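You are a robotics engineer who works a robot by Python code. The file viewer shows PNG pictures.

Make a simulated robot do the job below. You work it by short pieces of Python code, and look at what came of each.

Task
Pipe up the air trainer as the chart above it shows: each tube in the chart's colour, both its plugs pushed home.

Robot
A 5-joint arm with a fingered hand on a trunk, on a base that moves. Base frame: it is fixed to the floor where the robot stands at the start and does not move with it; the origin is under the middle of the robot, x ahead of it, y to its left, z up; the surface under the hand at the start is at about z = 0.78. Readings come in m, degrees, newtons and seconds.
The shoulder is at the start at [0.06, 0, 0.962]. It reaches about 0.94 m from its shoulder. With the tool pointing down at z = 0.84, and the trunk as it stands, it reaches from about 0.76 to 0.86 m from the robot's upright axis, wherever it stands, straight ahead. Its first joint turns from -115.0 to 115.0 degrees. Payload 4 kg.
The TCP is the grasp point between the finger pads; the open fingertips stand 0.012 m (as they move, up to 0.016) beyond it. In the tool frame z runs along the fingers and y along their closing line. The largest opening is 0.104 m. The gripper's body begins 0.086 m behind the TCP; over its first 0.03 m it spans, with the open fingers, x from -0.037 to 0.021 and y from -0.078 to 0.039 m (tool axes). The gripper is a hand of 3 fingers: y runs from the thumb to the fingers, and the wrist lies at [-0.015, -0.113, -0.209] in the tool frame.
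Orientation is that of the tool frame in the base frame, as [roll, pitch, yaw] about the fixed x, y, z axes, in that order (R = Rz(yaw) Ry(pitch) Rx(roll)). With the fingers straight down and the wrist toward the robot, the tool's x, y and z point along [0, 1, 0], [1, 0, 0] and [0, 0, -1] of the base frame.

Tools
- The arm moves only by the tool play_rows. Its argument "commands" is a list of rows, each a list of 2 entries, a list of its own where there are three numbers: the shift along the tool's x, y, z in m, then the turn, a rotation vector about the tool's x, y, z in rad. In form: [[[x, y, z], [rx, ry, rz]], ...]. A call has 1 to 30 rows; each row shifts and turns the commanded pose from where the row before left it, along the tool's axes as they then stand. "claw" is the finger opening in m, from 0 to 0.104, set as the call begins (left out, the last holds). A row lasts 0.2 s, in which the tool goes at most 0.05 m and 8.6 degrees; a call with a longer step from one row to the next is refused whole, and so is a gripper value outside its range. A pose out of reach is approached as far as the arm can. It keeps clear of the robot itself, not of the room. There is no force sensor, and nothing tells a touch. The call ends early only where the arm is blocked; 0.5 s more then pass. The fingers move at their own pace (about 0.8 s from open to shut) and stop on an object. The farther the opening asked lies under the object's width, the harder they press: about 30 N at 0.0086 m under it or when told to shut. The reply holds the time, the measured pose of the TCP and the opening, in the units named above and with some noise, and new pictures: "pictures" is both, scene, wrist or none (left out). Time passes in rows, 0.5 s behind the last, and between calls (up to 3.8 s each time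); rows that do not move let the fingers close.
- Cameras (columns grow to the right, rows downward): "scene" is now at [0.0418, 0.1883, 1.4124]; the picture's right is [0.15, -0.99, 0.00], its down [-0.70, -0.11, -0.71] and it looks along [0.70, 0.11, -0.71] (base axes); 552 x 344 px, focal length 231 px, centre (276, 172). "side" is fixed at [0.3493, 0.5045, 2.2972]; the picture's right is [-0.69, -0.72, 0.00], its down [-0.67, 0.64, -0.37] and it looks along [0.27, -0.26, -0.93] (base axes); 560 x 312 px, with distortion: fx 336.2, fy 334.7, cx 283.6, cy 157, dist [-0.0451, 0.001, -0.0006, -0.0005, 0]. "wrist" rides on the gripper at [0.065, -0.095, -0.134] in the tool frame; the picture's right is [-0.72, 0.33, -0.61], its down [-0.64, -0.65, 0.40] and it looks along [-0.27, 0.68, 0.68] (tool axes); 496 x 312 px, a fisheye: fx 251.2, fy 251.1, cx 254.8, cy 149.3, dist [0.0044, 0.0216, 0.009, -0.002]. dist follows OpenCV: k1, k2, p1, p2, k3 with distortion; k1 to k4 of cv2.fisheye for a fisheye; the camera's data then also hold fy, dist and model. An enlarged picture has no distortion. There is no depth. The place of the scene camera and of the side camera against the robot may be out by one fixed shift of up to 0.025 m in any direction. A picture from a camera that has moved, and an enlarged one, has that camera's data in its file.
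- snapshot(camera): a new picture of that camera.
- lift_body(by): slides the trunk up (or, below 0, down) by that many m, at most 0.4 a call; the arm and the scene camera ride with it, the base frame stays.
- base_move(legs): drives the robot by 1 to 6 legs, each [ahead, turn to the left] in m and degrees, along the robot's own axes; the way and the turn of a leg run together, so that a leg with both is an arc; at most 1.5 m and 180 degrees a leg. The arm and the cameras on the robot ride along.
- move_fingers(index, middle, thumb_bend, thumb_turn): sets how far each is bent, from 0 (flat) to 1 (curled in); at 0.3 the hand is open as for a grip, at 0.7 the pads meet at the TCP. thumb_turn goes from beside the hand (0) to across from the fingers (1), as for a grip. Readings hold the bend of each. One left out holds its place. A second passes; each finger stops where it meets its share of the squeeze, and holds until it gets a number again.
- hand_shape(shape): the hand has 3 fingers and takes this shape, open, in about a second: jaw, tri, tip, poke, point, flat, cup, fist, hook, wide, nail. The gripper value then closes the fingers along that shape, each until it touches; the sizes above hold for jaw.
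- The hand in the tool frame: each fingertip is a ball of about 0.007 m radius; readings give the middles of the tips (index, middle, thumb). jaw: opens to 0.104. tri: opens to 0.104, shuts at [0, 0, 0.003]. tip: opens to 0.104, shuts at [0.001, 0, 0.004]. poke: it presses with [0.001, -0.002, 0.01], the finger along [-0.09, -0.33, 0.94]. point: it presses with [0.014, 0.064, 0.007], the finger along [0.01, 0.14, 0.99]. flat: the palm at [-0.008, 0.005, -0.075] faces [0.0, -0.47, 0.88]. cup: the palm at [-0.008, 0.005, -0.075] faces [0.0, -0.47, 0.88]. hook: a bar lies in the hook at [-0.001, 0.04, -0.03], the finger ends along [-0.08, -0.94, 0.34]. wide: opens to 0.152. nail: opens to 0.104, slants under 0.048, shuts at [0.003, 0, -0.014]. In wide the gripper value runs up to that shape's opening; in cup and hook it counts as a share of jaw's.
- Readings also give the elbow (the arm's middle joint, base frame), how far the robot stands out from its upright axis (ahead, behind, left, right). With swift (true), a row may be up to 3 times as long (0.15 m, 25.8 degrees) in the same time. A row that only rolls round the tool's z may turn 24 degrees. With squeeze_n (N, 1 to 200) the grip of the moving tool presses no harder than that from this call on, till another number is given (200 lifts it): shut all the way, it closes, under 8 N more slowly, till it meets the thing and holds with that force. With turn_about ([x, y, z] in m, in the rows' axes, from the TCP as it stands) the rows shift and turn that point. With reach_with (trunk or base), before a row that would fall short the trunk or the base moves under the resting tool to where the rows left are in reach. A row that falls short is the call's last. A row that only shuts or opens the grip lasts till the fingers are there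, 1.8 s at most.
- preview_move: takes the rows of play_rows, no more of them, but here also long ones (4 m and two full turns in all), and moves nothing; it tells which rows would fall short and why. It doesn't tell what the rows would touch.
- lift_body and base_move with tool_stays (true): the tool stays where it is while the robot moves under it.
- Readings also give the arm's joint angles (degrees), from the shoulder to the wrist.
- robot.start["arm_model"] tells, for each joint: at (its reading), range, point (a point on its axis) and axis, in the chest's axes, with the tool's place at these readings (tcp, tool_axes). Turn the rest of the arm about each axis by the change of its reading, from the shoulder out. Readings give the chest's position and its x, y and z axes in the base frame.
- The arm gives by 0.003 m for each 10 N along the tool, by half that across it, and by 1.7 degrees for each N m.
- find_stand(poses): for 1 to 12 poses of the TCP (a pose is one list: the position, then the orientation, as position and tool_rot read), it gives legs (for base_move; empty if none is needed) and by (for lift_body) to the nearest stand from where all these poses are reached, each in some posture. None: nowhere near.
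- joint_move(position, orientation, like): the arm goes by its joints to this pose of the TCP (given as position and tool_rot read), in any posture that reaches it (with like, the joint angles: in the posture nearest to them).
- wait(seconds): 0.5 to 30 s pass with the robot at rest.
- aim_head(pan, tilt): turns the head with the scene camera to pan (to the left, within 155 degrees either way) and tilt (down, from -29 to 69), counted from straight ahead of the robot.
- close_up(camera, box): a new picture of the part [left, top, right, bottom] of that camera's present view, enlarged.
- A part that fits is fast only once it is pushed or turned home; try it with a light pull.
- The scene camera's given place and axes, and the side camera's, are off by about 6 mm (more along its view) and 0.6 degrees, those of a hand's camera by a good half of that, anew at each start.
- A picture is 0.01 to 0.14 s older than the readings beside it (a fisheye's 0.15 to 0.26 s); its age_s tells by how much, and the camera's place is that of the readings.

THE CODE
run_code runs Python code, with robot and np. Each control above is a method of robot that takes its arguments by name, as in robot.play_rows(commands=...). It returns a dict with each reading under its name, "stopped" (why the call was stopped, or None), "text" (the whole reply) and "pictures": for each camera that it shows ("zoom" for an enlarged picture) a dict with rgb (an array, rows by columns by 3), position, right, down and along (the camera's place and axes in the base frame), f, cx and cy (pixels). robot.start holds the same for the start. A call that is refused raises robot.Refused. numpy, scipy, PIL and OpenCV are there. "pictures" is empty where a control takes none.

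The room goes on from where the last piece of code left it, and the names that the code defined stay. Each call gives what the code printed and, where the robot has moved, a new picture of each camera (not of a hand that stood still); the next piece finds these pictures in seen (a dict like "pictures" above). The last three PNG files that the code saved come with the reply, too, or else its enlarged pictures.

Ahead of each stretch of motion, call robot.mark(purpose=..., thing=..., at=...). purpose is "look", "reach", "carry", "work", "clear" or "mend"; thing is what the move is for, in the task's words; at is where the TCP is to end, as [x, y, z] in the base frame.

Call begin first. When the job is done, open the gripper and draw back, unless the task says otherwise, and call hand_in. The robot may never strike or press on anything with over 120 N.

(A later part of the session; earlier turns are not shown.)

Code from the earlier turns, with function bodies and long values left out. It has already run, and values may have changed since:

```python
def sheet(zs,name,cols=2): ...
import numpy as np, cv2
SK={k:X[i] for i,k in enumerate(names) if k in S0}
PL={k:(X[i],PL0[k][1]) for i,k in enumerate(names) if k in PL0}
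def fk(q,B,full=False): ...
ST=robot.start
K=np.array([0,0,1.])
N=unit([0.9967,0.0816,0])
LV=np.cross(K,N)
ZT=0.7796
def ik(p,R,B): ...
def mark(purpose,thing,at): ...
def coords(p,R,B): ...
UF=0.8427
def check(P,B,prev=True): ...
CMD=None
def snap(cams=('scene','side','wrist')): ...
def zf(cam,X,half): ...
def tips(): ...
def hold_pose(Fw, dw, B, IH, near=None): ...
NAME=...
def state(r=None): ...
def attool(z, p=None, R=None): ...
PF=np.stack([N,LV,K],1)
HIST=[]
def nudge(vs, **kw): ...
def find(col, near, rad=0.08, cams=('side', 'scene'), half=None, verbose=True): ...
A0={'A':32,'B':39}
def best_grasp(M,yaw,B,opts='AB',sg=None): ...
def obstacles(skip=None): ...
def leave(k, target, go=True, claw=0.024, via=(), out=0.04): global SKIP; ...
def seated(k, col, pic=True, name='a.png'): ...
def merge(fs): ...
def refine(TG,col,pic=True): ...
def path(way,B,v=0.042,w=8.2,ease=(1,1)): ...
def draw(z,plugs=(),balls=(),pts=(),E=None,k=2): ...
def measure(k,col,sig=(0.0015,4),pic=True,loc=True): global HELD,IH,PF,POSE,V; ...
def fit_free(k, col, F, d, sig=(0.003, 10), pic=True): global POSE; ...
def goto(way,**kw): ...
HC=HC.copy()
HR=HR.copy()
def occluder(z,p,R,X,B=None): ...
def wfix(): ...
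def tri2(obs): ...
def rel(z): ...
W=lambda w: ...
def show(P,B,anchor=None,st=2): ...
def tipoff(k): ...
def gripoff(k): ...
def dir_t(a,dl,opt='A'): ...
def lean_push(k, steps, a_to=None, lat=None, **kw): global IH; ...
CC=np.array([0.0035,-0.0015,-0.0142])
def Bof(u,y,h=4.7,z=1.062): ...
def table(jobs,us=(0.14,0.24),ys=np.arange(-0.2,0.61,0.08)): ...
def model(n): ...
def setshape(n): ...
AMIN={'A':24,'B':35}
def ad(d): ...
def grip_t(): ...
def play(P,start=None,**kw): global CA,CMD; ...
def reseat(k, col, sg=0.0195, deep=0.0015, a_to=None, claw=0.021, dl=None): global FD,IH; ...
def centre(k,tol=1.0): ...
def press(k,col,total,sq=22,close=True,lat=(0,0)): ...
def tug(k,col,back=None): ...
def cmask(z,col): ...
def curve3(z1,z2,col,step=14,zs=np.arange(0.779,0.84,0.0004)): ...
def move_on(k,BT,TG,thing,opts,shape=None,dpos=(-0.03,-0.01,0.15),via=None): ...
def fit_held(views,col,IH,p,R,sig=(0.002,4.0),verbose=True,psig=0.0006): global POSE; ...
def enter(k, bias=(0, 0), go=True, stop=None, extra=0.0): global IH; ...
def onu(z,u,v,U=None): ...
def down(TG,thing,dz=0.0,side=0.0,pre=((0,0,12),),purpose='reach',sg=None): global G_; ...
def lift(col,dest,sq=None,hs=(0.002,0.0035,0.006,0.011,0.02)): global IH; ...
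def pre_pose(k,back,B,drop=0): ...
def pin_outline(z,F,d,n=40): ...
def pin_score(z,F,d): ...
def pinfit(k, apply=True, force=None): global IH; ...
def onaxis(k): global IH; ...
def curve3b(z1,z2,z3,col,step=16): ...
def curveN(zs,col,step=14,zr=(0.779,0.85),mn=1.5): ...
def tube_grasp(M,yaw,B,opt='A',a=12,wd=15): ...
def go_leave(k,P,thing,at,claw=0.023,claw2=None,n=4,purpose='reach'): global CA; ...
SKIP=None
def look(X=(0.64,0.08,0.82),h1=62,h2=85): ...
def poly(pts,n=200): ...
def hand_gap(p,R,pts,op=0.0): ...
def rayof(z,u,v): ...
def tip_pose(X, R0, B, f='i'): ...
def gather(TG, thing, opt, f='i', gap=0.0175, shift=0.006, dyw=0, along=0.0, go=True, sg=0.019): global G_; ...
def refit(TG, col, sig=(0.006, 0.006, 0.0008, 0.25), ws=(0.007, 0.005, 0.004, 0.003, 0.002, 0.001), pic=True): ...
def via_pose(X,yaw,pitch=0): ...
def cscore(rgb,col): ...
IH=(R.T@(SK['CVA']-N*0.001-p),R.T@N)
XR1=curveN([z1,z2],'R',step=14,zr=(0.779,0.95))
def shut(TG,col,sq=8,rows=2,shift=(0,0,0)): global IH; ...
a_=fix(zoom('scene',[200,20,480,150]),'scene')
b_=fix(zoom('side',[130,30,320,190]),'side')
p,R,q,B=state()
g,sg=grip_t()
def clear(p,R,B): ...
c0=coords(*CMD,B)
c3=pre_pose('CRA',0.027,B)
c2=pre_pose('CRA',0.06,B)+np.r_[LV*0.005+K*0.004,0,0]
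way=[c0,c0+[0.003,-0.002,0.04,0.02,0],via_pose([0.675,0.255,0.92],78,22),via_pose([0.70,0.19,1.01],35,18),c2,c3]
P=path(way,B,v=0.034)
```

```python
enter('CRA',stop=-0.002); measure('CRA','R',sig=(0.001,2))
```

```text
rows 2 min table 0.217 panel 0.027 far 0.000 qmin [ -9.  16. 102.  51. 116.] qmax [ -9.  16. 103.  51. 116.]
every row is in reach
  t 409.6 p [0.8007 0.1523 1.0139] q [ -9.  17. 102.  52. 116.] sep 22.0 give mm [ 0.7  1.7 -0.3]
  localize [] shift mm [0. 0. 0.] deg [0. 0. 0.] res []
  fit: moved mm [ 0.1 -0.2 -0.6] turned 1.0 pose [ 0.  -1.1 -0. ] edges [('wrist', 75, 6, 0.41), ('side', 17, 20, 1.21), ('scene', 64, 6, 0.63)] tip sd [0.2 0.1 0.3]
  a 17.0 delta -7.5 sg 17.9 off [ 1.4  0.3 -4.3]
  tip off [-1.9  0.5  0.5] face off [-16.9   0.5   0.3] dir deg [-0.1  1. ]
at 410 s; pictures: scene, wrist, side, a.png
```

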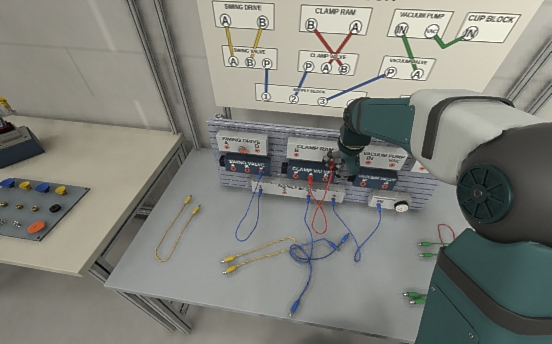

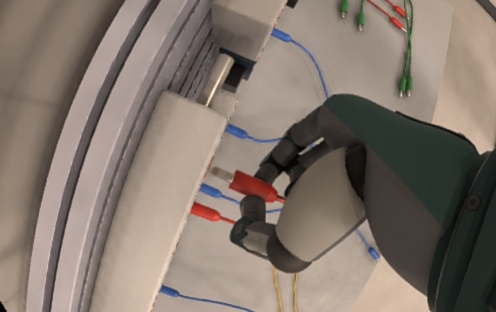

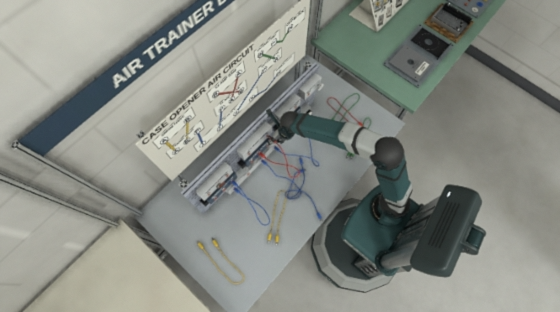

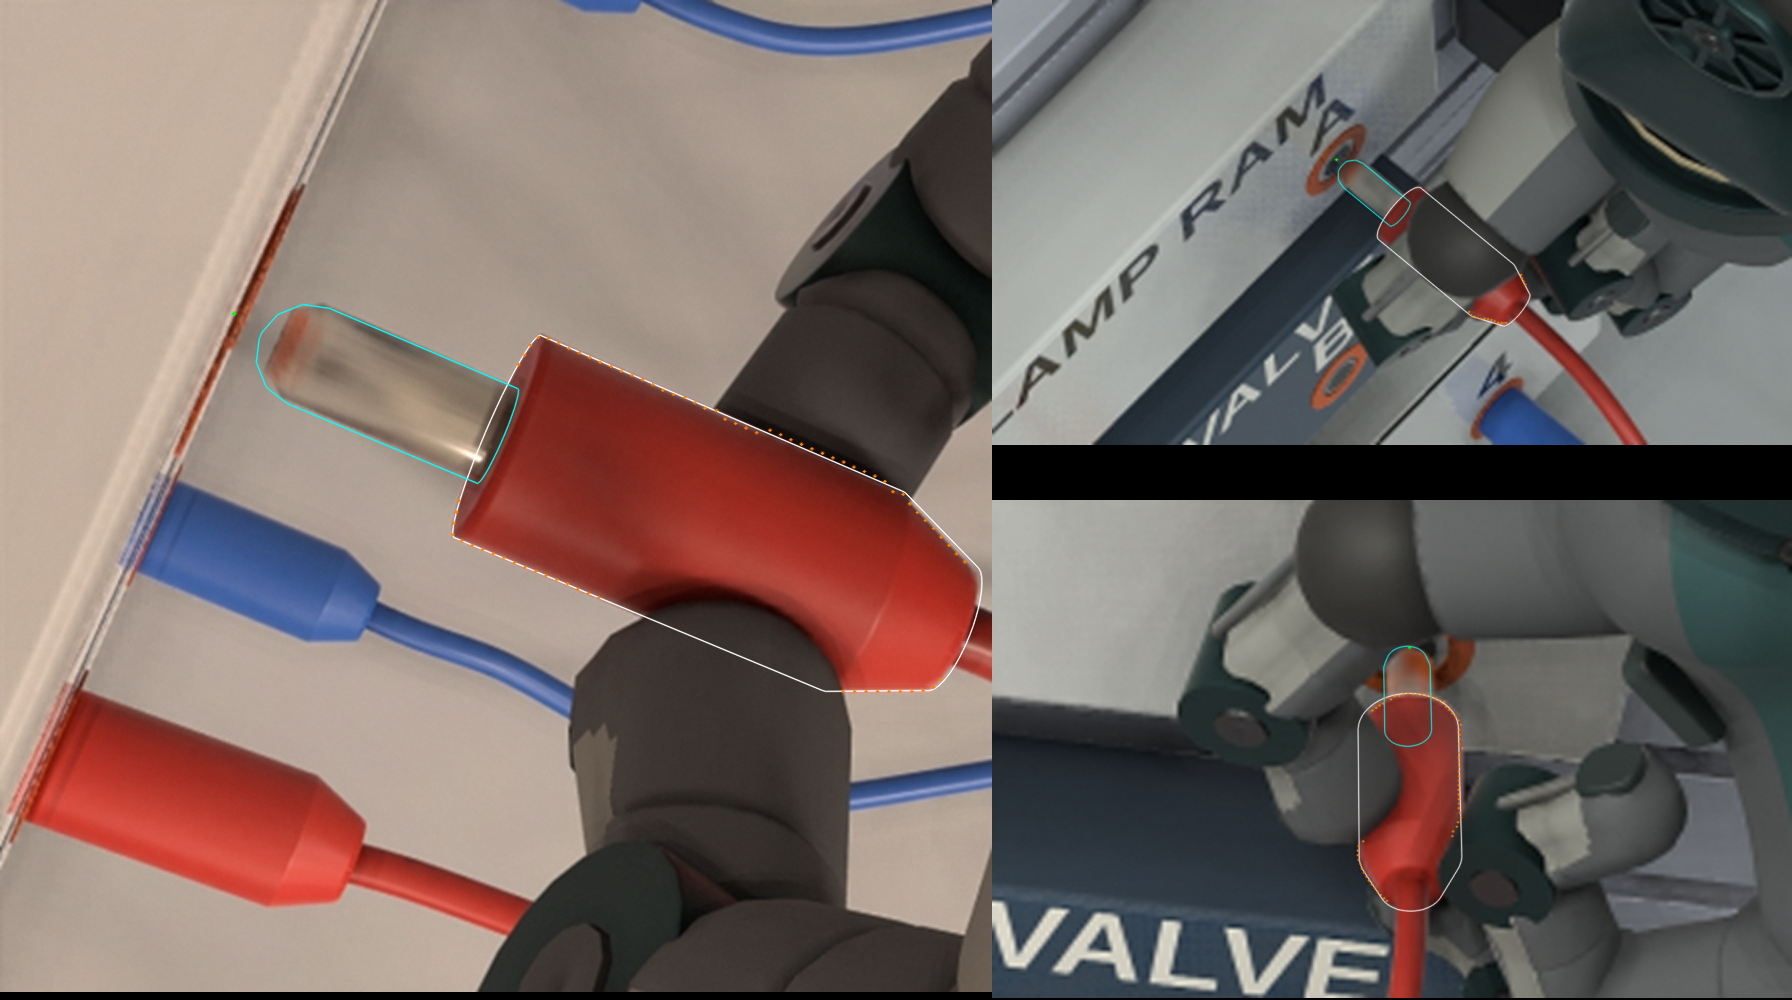

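```python
enter('CRA',bias=(0.3,0)); wfix(); measure('CRA','R',sig=(0.001,2),pic=False); t=tipoff('CRA')
if t[0]>3.2 and np.hypot(t[1],t[2])<1.5:
    onaxis('CRA'); nudge([[2.5,0,0]]*3); wfix(); measure('CRA','R',sig=(0.0015,2))
sheet(HIST[-2:],'b.png')
```

```text
rows 5 min table 0.217 panel 0.019 far 0.000 qmin [ -9.  17. 100.  52. 116.] qmax [ -9.  18. 101.  52. 116.]
every row is in reach
  t 411.1 p [0.8064 0.1523 1.0144] q [ -9.  18. 100.  52. 116.] sep 21.9 give mm [-1.4  1.   0.5]
  localize [] shift mm [0. 0. 0.] deg [0. 0. 0.] res []
  fit: moved mm [ 0.7 -0.4 -0.8] turned 2.3 pose [ 0.4 -1.1  0.1] edges [('wrist', 77, 6, 0.52), ('side', 19, 29, 1.24), ('scene', 60, 3, 0.76)] tip sd [0.2 0.1 0.3]
  a 20.2 delta -6.9 sg 17.9 off [ 1.7 -0.  -4.7]
  tip off [4.6 0.4 0.6] face off [-10.3   0.1   1.1] dir deg [ 1.  -1.9]
  t 412.4 p [0.812  0.1526 1.0116] q [ -9.  19.  99.  53. 116.] sep 22.1 give mm [-3.3  0.7 -2.3]
  localize [] shift mm [0. 0. 0.] deg [0. 0. 0.] res []
  fit: moved mm [ 0.   0.2 -2. ] turned 3.8 pose [ 0.3 -0.7  0.1] edges [('wrist', 74, 9, 0.75), ('side', 16, 32, 1.43), ('scene', 52, 10, 0.52)] tip sd [0.3 0.1 0.3]
  a 21.6 delta -9.4 sg 16.0 off [ 1.8 -0.3 -4.6]
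  tip off [ 9.4  0.8 -0.6] face off [-5.6 -0.2 -0.2] dir deg [ 3.6 -1.3]
at 413 s; pictures: scene, wrist, side, a.png, b.png
```

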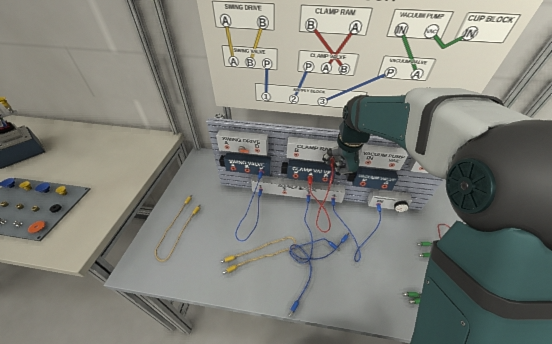

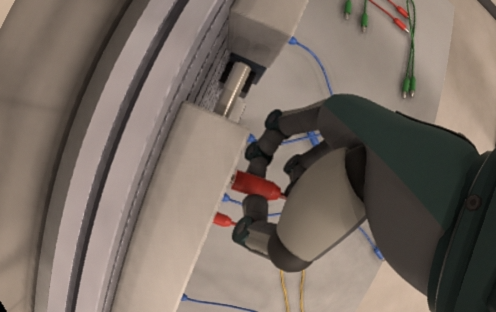

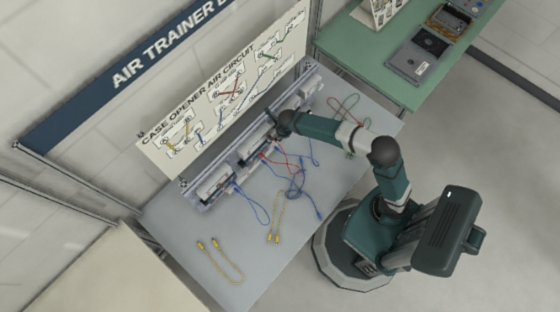

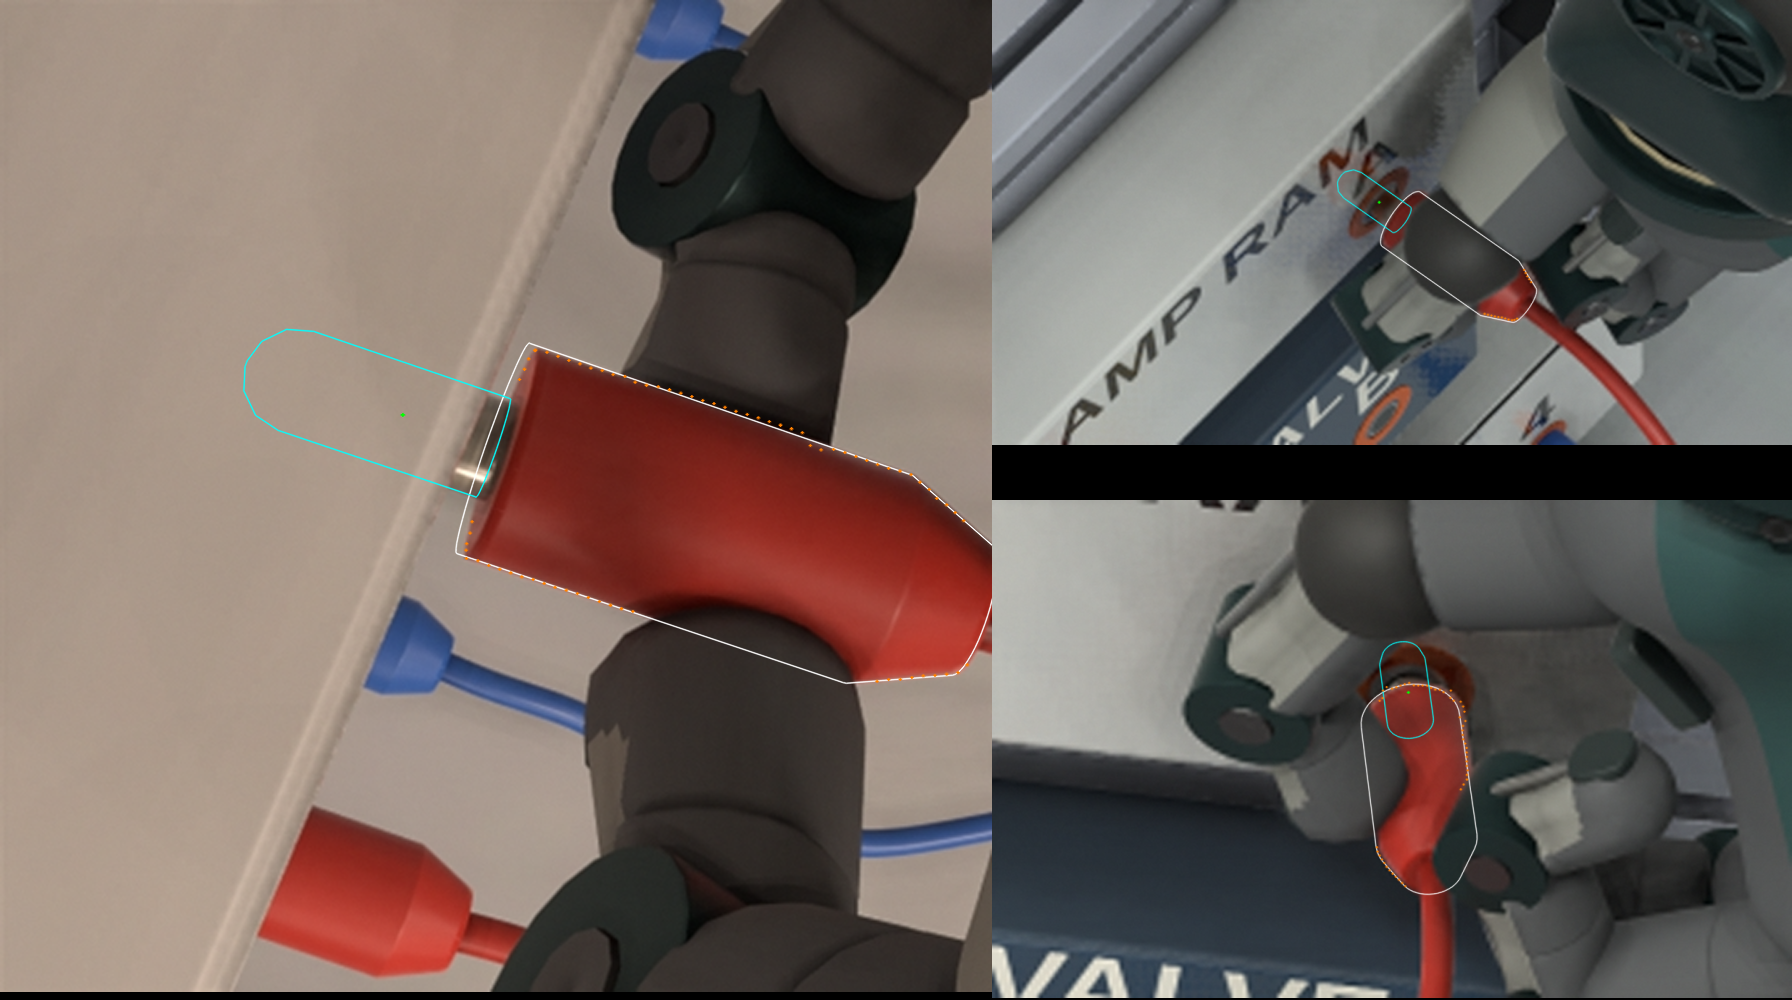

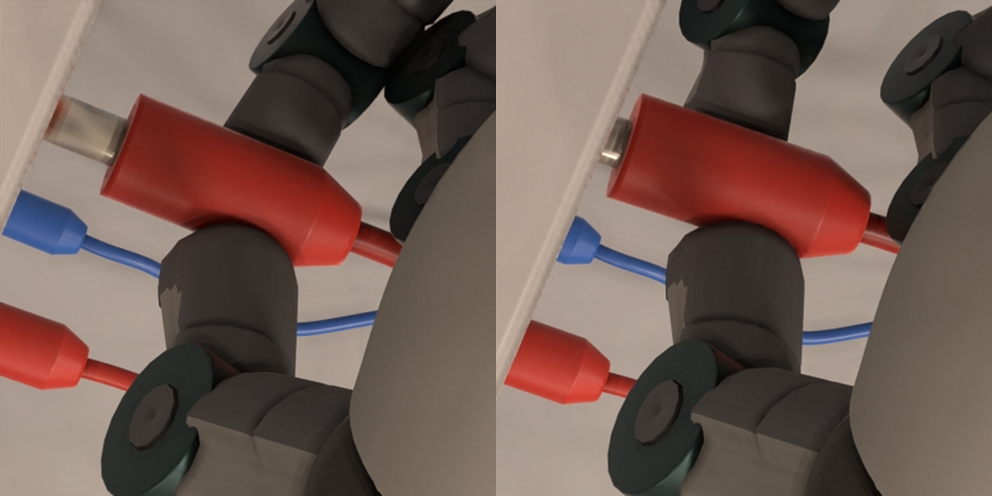

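```python
print(ST['bend'],ST['fingertips']); p,R,q,B=state(); print(ad(R.T@N),gripoff('CRA'))
for a in(20,25,30,35):
    n=dir_t(a,0,'B'); h=hold_pose(SK['CRA'],N,B,(CC+n*0.0195,n)); c=clear(*h,B); print(a,np.round(c[1],3),np.degrees(c[2]).round(0))
```

```text
[0.75, 1.0, 0.5, 1.0] [[0.0096, 0.0081, -0.0144], [-0.0101, -0.0033, -0.0592], [0.002, -0.0125, -0.0167]]
(np.float64(18.158522127683124), np.float64(-7.540121750870886), 'B') [-21.5849  -1.2149   0.1395]
20 0.014 [ -8.  16. 103.  45. 111.]
25 0.014 [ -8.  14. 107.  39. 115.]
30 0.015 [ -9.  13. 111.  33. 119.]
35 0.015 [ -9.  11. 114.  27. 123.]
at 413 s; pictures: none, as the robot has not moved
```

```python
mark('work','plug into socket '+NAME['CRA'],SK['CRA']-N*.018)
reseat('CRA','R',sg=0.0195,deep=0.0012,a_to=30,dl=0); print(ST['fingertips'])
F,d=fit_free('CRA','R',SK['CRA']-N*0.0056,N); p,R,q,B=state(); T=tips(); print(((T[[0,2]]-F)@PF*1000).round(1), (((T[0]+T[2])/2-F)@PF*1000).round(1))
```

```text
shift [-0.6 -1.3  3.6]
  t 413.7 p [0.8154 0.1514 1.0184] q [ -9.  12. 112.  32. 119.] sep 38.0 give mm [0.6 0.6 1. ]
  localize [('VPI', 0.7), ('CVB', 2.0), ('VVP', 2.0)] shift mm [-0.  -0.8  0.8] deg [ 0.    0.01 -0.01] res [-0.  -0.2 -0.1  0.1  0.3  0.4]
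  face now rel. to grip model [-5.1 -0.3  1.8] should be -5.6
[[0.0046, 0.019, -0.0141], [-0.0089, -0.0042, -0.0495], [0.002, -0.0189, -0.0146]]
  localize [('VPI', 0.7), ('CVP', 2.0), ('CVB', 2.0), ('VVP', 2.0)] shift mm [-0.1 -0.7  1.2] deg [ 0.01  0.01 -0.  ] res [-0.  -0.1 -0.1  0.9  0.1 -0.7  0.2  0.2]
  free plug: face off [-5.7 -0.1 -0.9] dir deg [ 0.2 -0.2] edges [101, 28, 50]
[[-17.2 -13.9 -12.1]
 [-19.9  13.5  14.1]] [-18.6  -0.2   1. ]
at 414 s; pictures: scene, wrist, side, a.png
```

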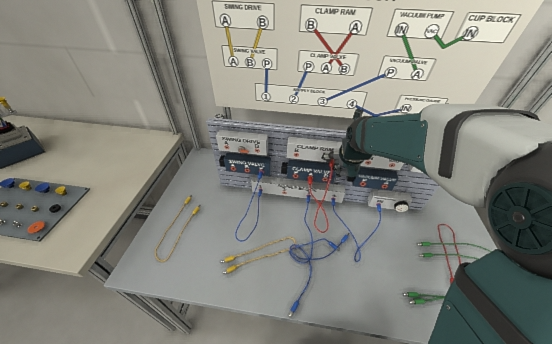

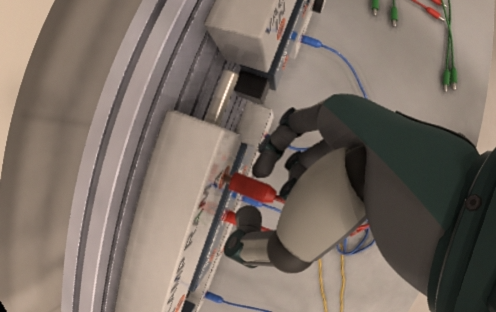

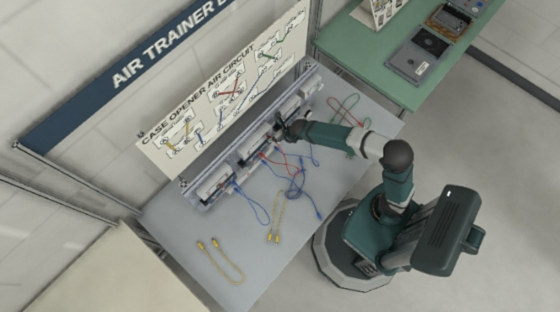

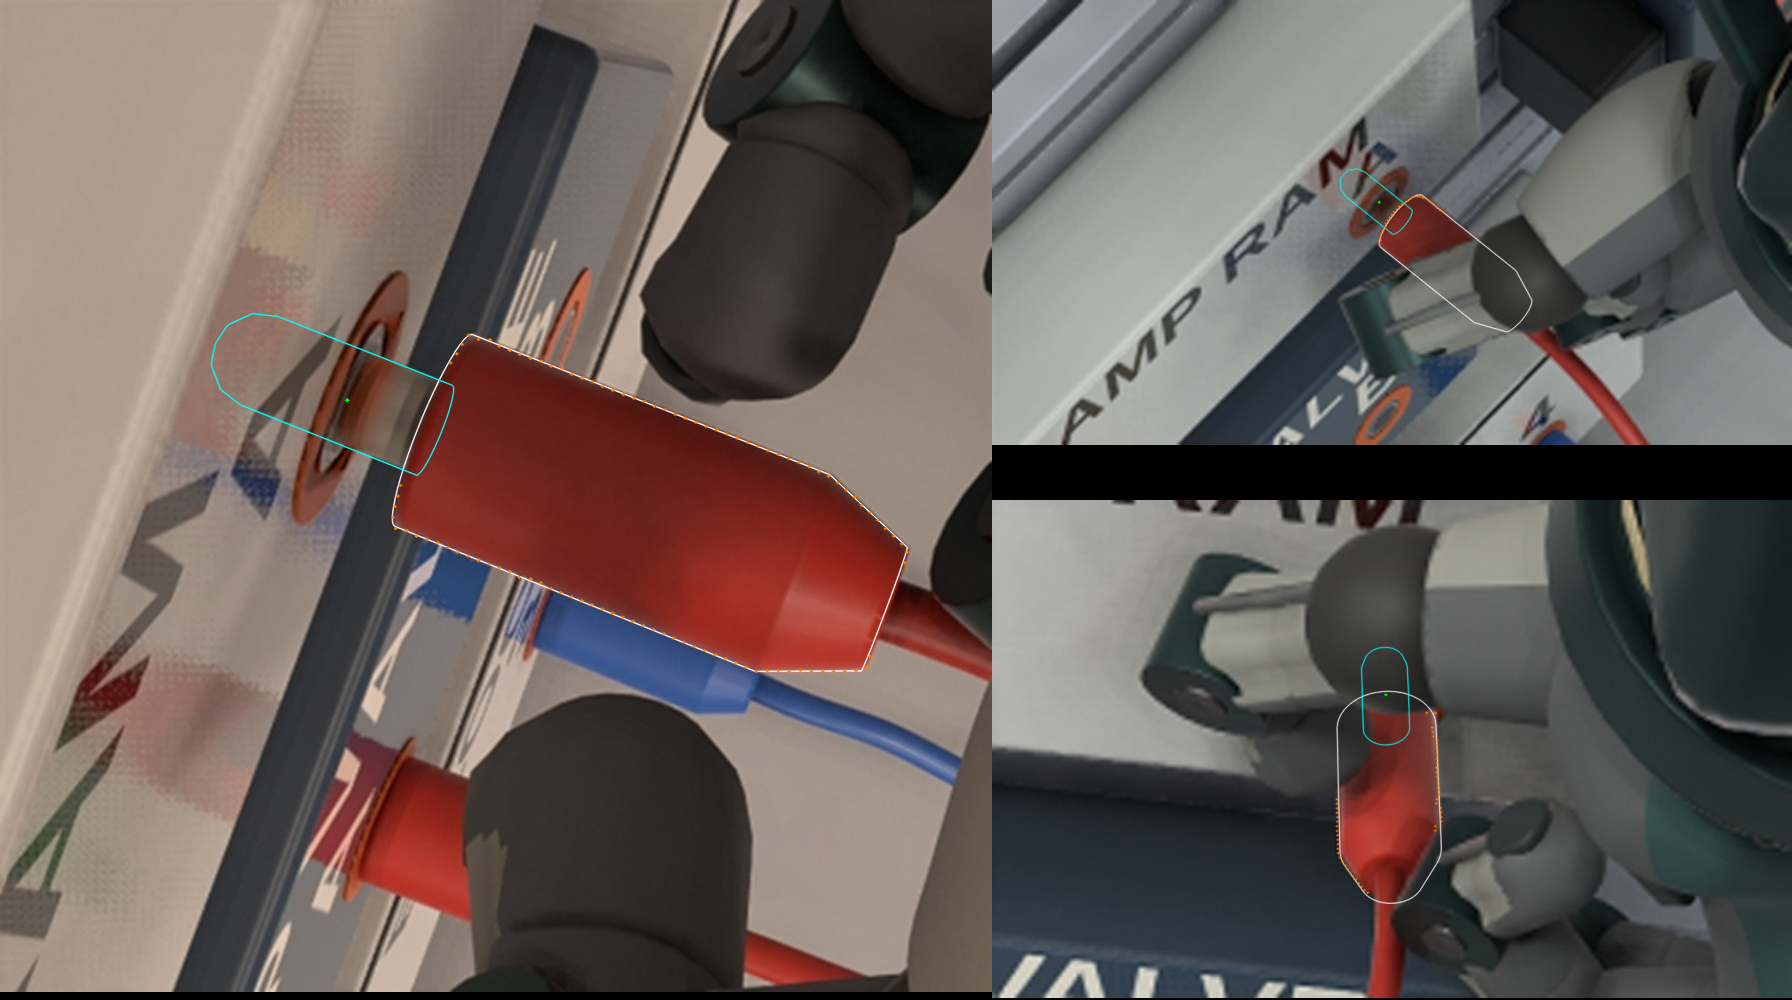

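```python
IH=(R.T@(F-p),R.T@N); press('CRA','R',12.5,sq=24,lat=(0,-0.6)); print(ST['fingertips']); sheet(HIST[-2:],'b.png')
```

```text
closed sep 23.5
  t 416.3 p [0.8212 0.1517 1.0173] q [ -9.  13. 110.  33. 119.] sep 21.5 give mm [-6.1  0.5  0.6]
  localize [] shift mm [0. 0. 0.] deg [0. 0. 0.] res []
  fit: moved mm [-1.6 -2.3 -2.5] turned 2.5 pose [ 0.1 -0.9  0.2] edges [('wrist', 70, 5, 0.76), ('side', 18, 17, 0.61), ('scene', 43, 19, 1.15)] tip sd [0.4 0.2 0.6]
  a 29.1 delta -2.0 sg 17.4 off [ 0.3 -0.4 -0.5]
  tip off [12.6  0.6  0.9] face off [-2.4  0.4  0.3] dir deg [0.6 2.2]
[[0.0026, 0.0095, -0.0141], [-0.0086, -0.0029, -0.0585], [0.0013, -0.0119, -0.0158]]
at 416 s; pictures: scene, wrist, side, a.png, b.png
```

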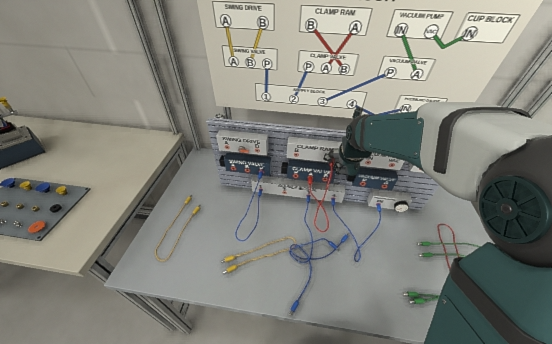

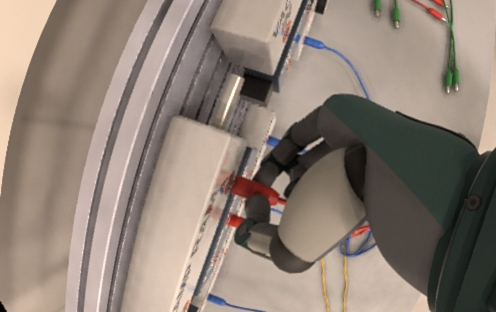

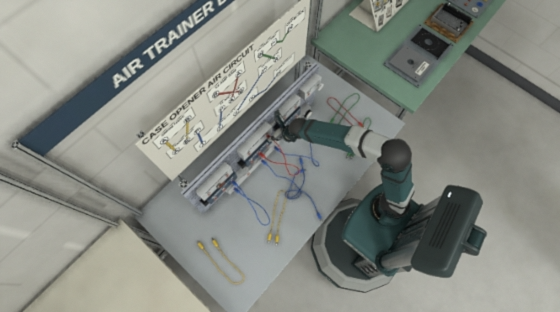

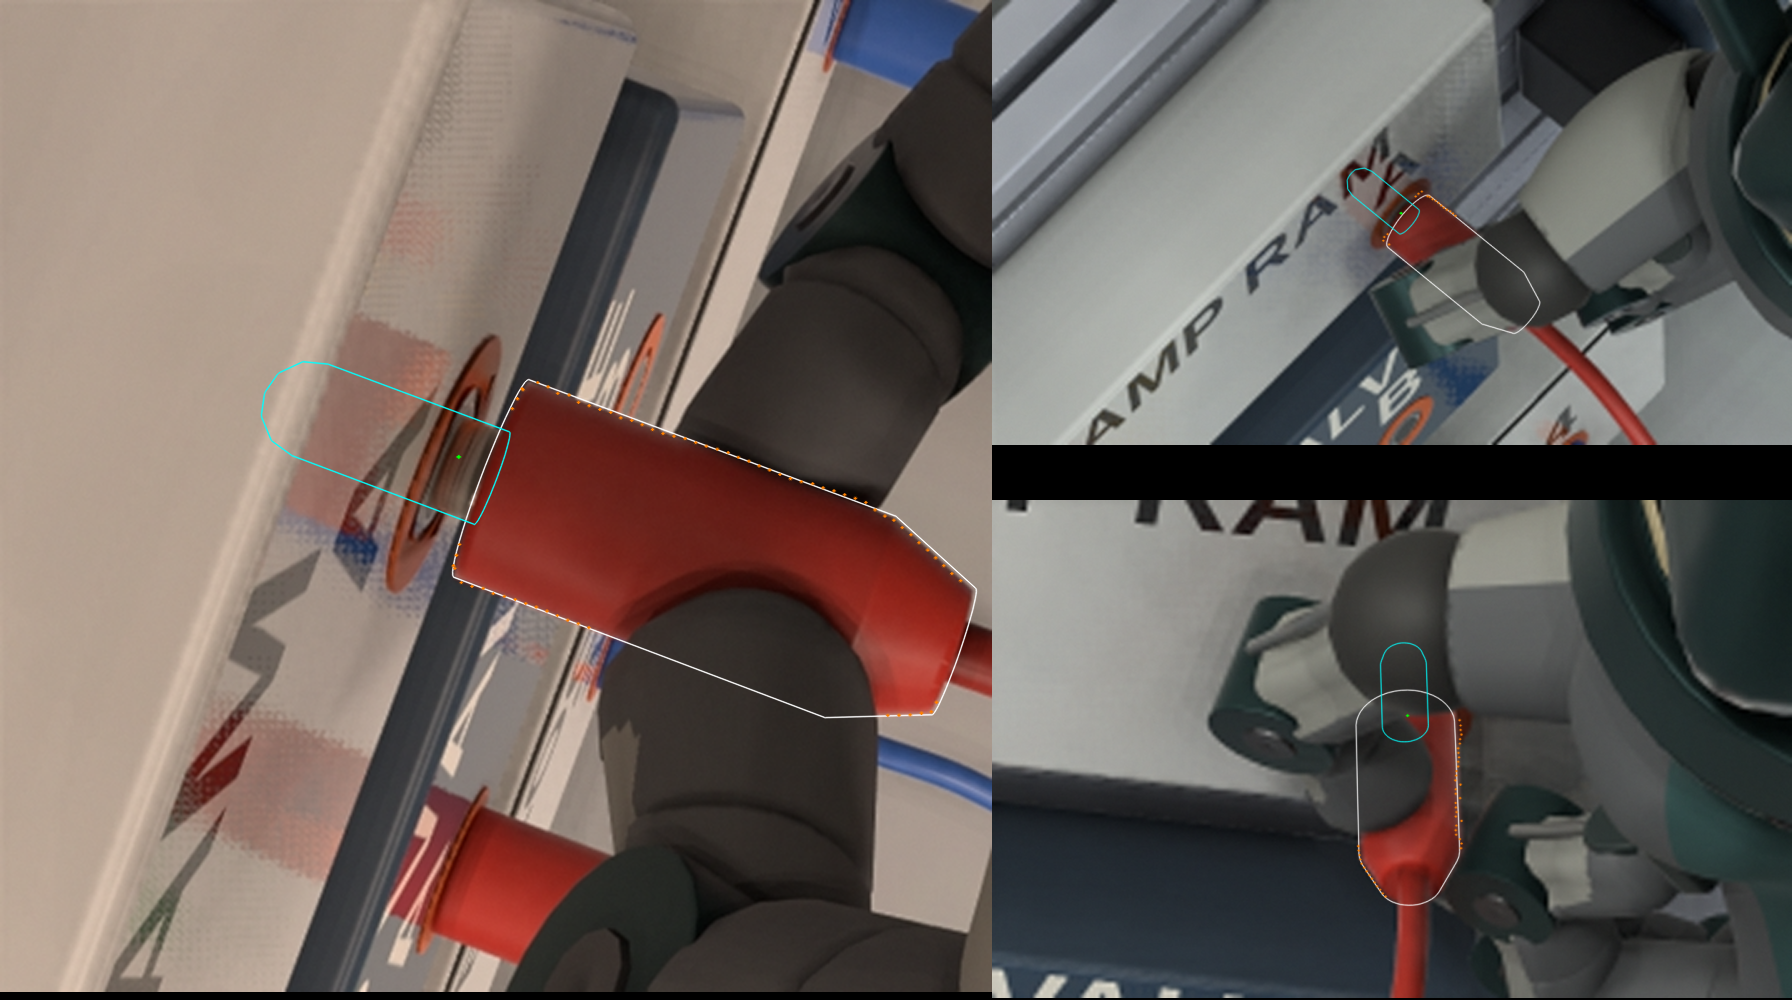

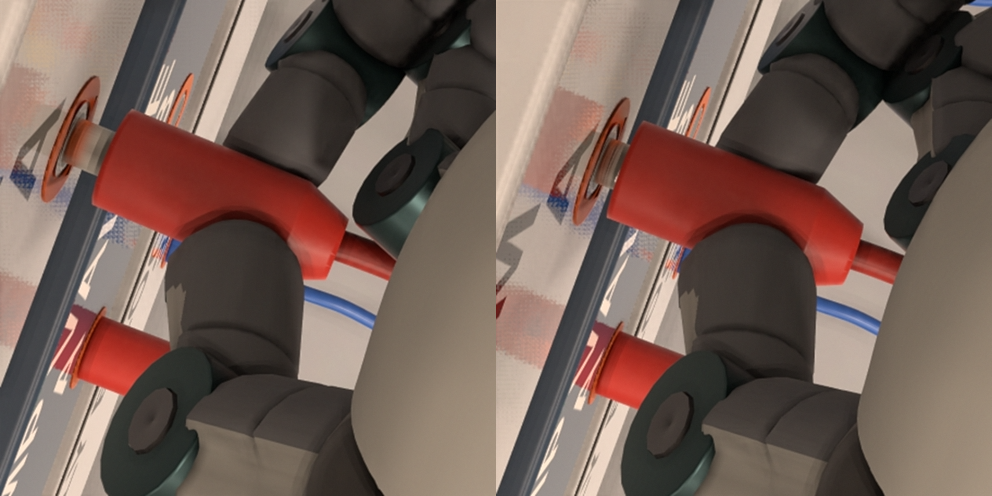

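```python
nudge([[2.5,0,0.3],[2.5,0,0.3]],claw=0.0,squeeze_n=29); wfix(); measure('CRA','R',sig=(0.0022,2)); print(ST['fingertips'])
```

```text
t 416.9 p [0.8237 0.1514 1.0166] q [ -9.  14. 110.  33. 119.] sep 21.9 give mm [-8.7 -0.  -0.8]
  localize [('VPI', 0.7), ('CVB', 2.0), ('VVA', 2.0)] shift mm [ 0.  -1.4  1. ] deg [ 0.01 -0.03 -0.03] res [ 0.2 -0.1 -0.4  0.1 -0.1  0.1]
  fit: moved mm [-0.4  0.5  0.8] turned 1.3 pose [-0.1  0.3 -0.1] edges [('wrist', 72, 4, 0.54), ('side', 20, 15, 0.48), ('scene', 42, 20, 0.91)] tip sd [0.2 0.1 0.5]
  a 28.0 delta -2.6 sg 18.3 off [-0.3  0.6  0.7]
  tip off [14.9  0.1  0.5] face off [-0.1 -0.  -0.4] dir deg [0.3 3.3]
[[0.0031, 0.009, -0.0147], [-0.0086, -0.0029, -0.0585], [-0.0003, -0.0125, -0.0168]]
at 417 s; pictures: scene, wrist, side, a.png
```

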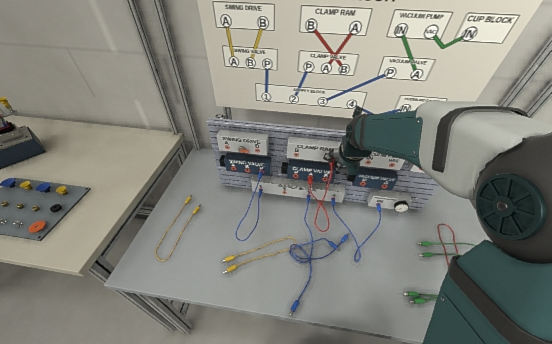

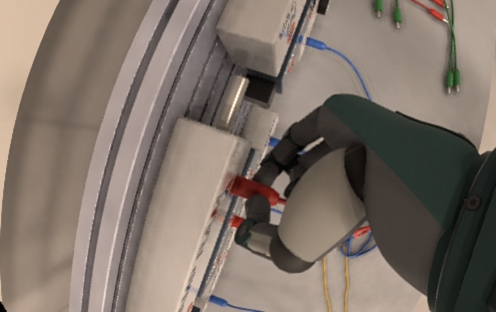

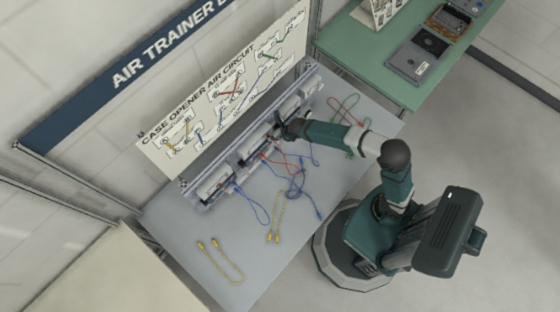

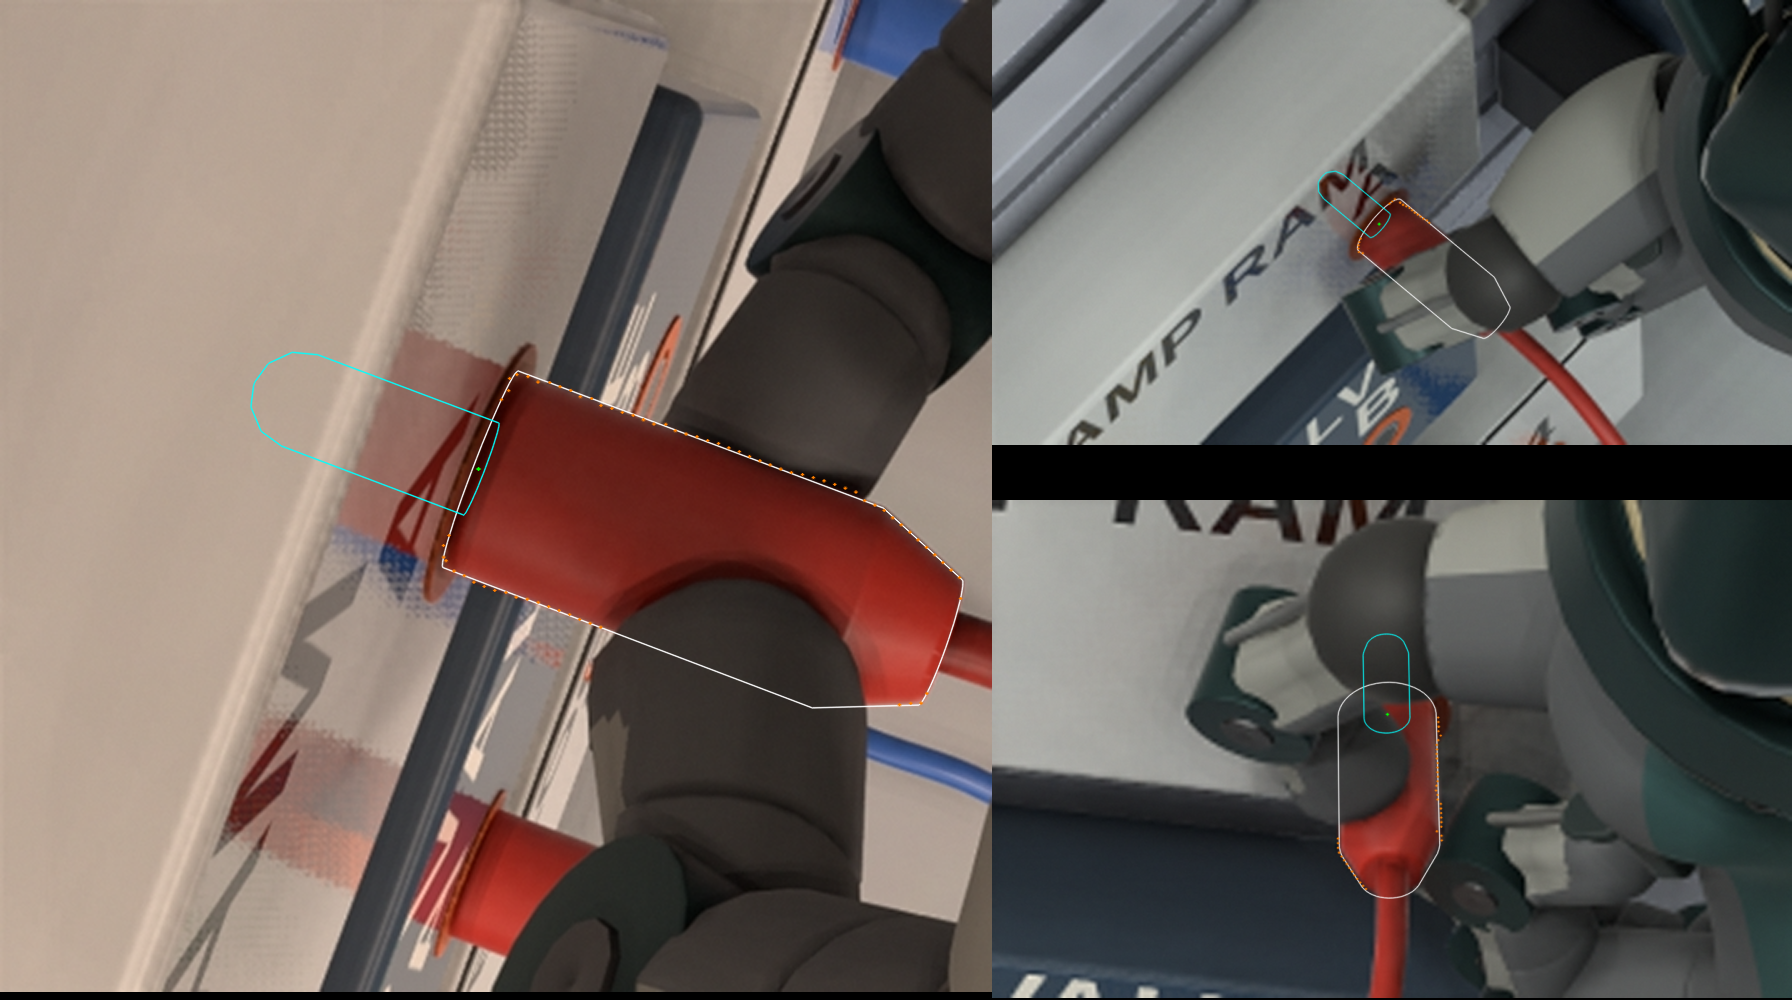

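```python
nudge([[1.2,0,0.4]]); tug('CRA','R',back=15.5); sheet([draw(attool(zf('wrist',SK['CRA']-N*0.006,28)),k=2)],'a.png',1)
```

```text
t 417.3 p [0.8247 0.1511 1.0168] q [ -8.  14. 109.  33. 119.] sep 21.9 give mm [-8.8 -0.4 -0.9]
  t 418.4 p [0.8208 0.151  1.018 ] q [ -9.  13. 111.  32. 119.] sep 21.3 give mm [ 2.7 -0.2  0.3]
  localize [('CRB', 2.0), ('VPI', 0.7), ('CVP', 2.0), ('CVB', 2.0), ('VVP', 2.0)] shift mm [ 0.4 -0.6  0.6] deg [0.01 0.04 0.02] res [ 0.  -0.3 -0.1 -0.2 -0.2  0.5  0.2  0.2  0.3  0.2]
  fit: moved mm [ 1.9 -0.   1.6] turned 2.4 pose [-0.2  0.2 -0.1] edges [('wrist', 71, 5, 0.59), ('side', 20, 17, 0.74), ('scene', 49, 8, 0.63)] tip sd [0.2 0.1 0.6]
  a 27.3 delta -0.4 sg 19.3 off [-0.9  0.4  1.7]
  tip off [14.7 -0.2  0.8] face off [-0.3  0.3  0.2] dir deg [-1.7  2.4]
  holds CRA
at 419 s; pictures: scene, wrist, side, a.png
```

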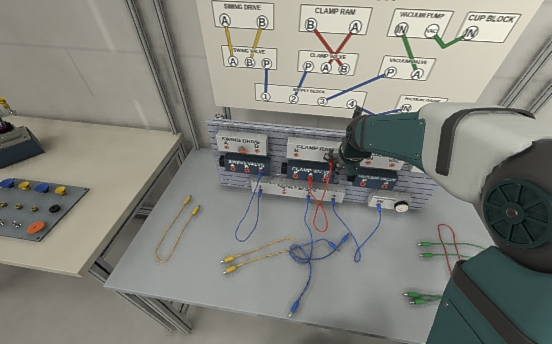

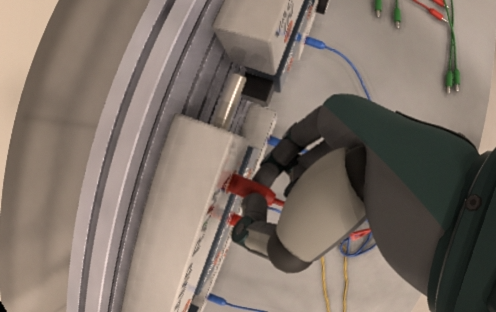

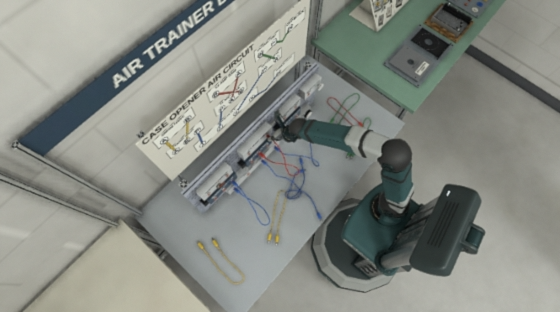

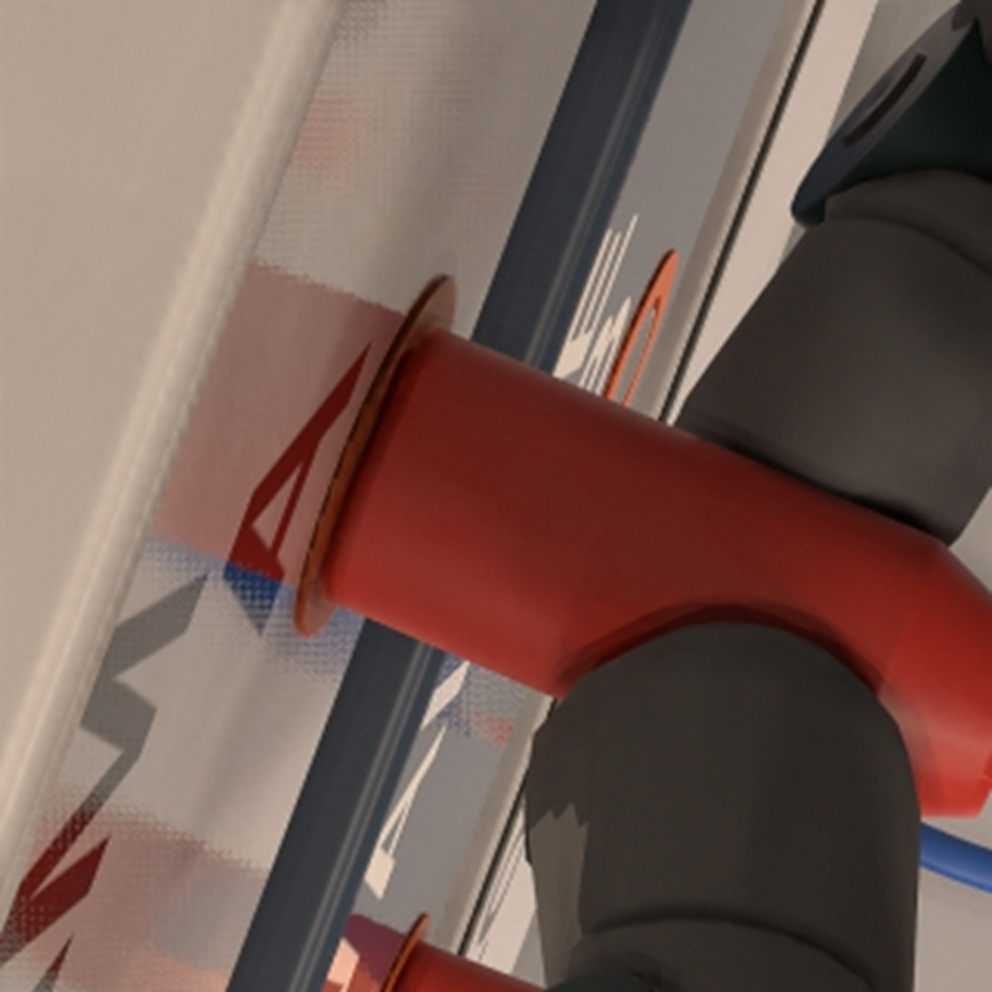

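```python
AMIN['B']=35; snap(('side','scene'))
TG=merge(find('Y',np.array([0.70,0.592,0.788]),0.025)); PL['Y2b']=TG; PL['Y2a']=merge(find('Y',np.array([0.7377,0.6455,0.788]),0.025))
p,R,q,B=state(); G_=best_grasp(*TG,B,'A'); print(G_[:3],np.degrees(G_[5]).round(0)); cg=coords(G_[3],G_[4],B); print(cg[:3],np.degrees(cg[3:]))
P=leave('CRA',cg+[0,0,0.03,0,0],go=False,via=[W([0.72,0.17,1.09,135,90]),W([0.68,0.38,1.04,132,15]),W([0.68,0.555,0.92,132,-45])],out=0.05); show(P,B,st=3)
```

```text
found Y side [0.702  0.5923 0.788 ] yaw -8.0 good edges 96
  found Y scene [0.7019 0.5923 0.788 ] yaw -8.3 good edges 108
  found Y side [0.7379 0.6454 0.788 ] yaw -2.7 good edges 94
  found Y scene [0.7376 0.6454 0.788 ] yaw -2.9 good edges 106
(np.float64(1.9259132820609586), 'A', array([31.7223,  0.8628,  8.6269])) [-51.  60.  79.  -6. -45.]
[0.7089 0.593  0.7776] [132.0827 -45.1011]
rows 33 min table 0.032 panel 0.014 far 0.000 qmin [-52. -12.  80.  -4. -45.] qmax [ -7.  56. 134.  35. 119.]
every row is in reach
[0.821 0.151 1.019] [ -9.  13. 111.  33. 119.] [ 0.218 -0.004] head 3 pitch 2 
[0.761 0.129 1.065] [ -8.  -2. 122.  31. 114.] [0.263 0.042] head 6 pitch 8 
[0.729 0.157 1.087] [-11. -11. 133.  16.  97.] [0.287 0.062] head 26 pitch 21 
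[0.708 0.198 1.088] [-16. -12. 134.  12.  78.] [0.298 0.073] head 50 pitch 19 
[0.695 0.25  1.078] [-23.  -8. 131.  10.  59.] [0.299 0.083] head 73 pitch 12 
[0.685 0.306 1.064] [-29.  -3. 127.   8.  40.] [0.288 0.081] head 94 pitch 1 
[0.68  0.364 1.046] [-36.   5. 120.   7.  21.] [0.268 0.083] head 112 pitch -12 
[0.68  0.418 1.025] [-41.  13. 113.   6.   1.] [0.246 0.08 ] head 130 pitch -26 
[0.68  0.468 0.998] [-45.  21. 106.   5. -20.] [0.22  0.102] head 149 pitch -42 
[0.68  0.528 0.953] [-50.  31.  98.   3. -41.] [0.177 0.118] head 173 pitch -56 
[0.697 0.583 0.848] [-52.  49.  85.  -3. -45.] [0.073 0.109] head -180 pitch -59 
[0.709 0.593 0.808] [-51.  56.  80.  -4. -45.] [0.032 0.098] head 180 pitch -59
at 419 s; pictures: scene, wrist, side, 2399_zoom.png, 2400_zoom.png, 2401_zoom.png
```

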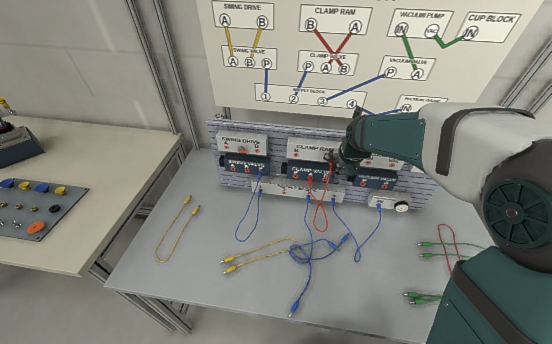

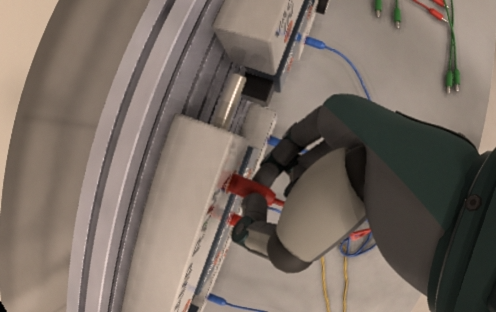

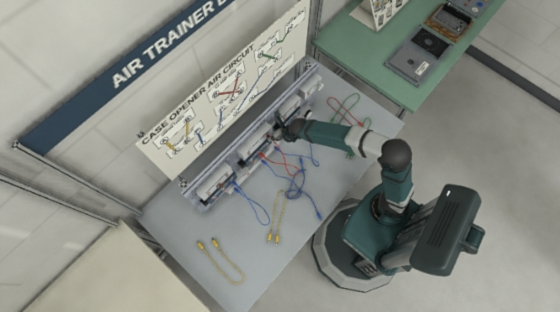

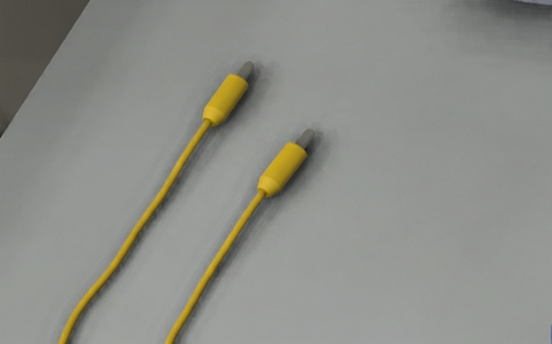

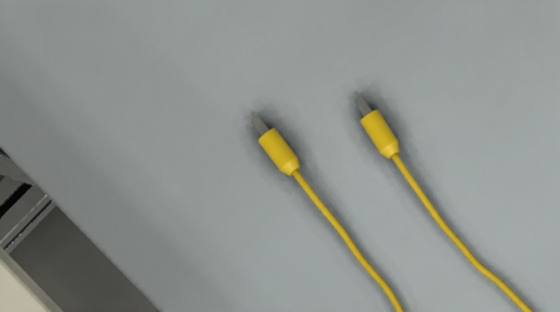

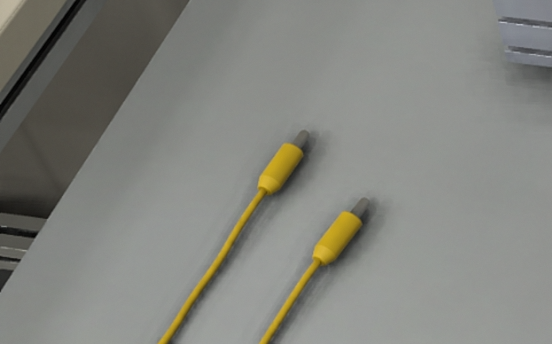

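```python
go_leave('CRA',P,'yellow plug',G_[3],claw=0.023); TG=refine(TG,'Y'); seated('CRA','R',name='b.png')
```

```text
t 427.0 p [0.7099 0.5932 0.8069] q [-51.  56.  80.  -3. -45.] sep 37.2 give mm [ 1.   0.1 -0.7]
  refine mm [-0.2  0.6 -1.1] deg 0.9 edges 111 res 0.62
  seated CRA [('side', [-0.6, 1.1], 60), ('scene', [-0.7, 0.7], 42)]
at 427 s; pictures: scene, wrist, side, a.png
```

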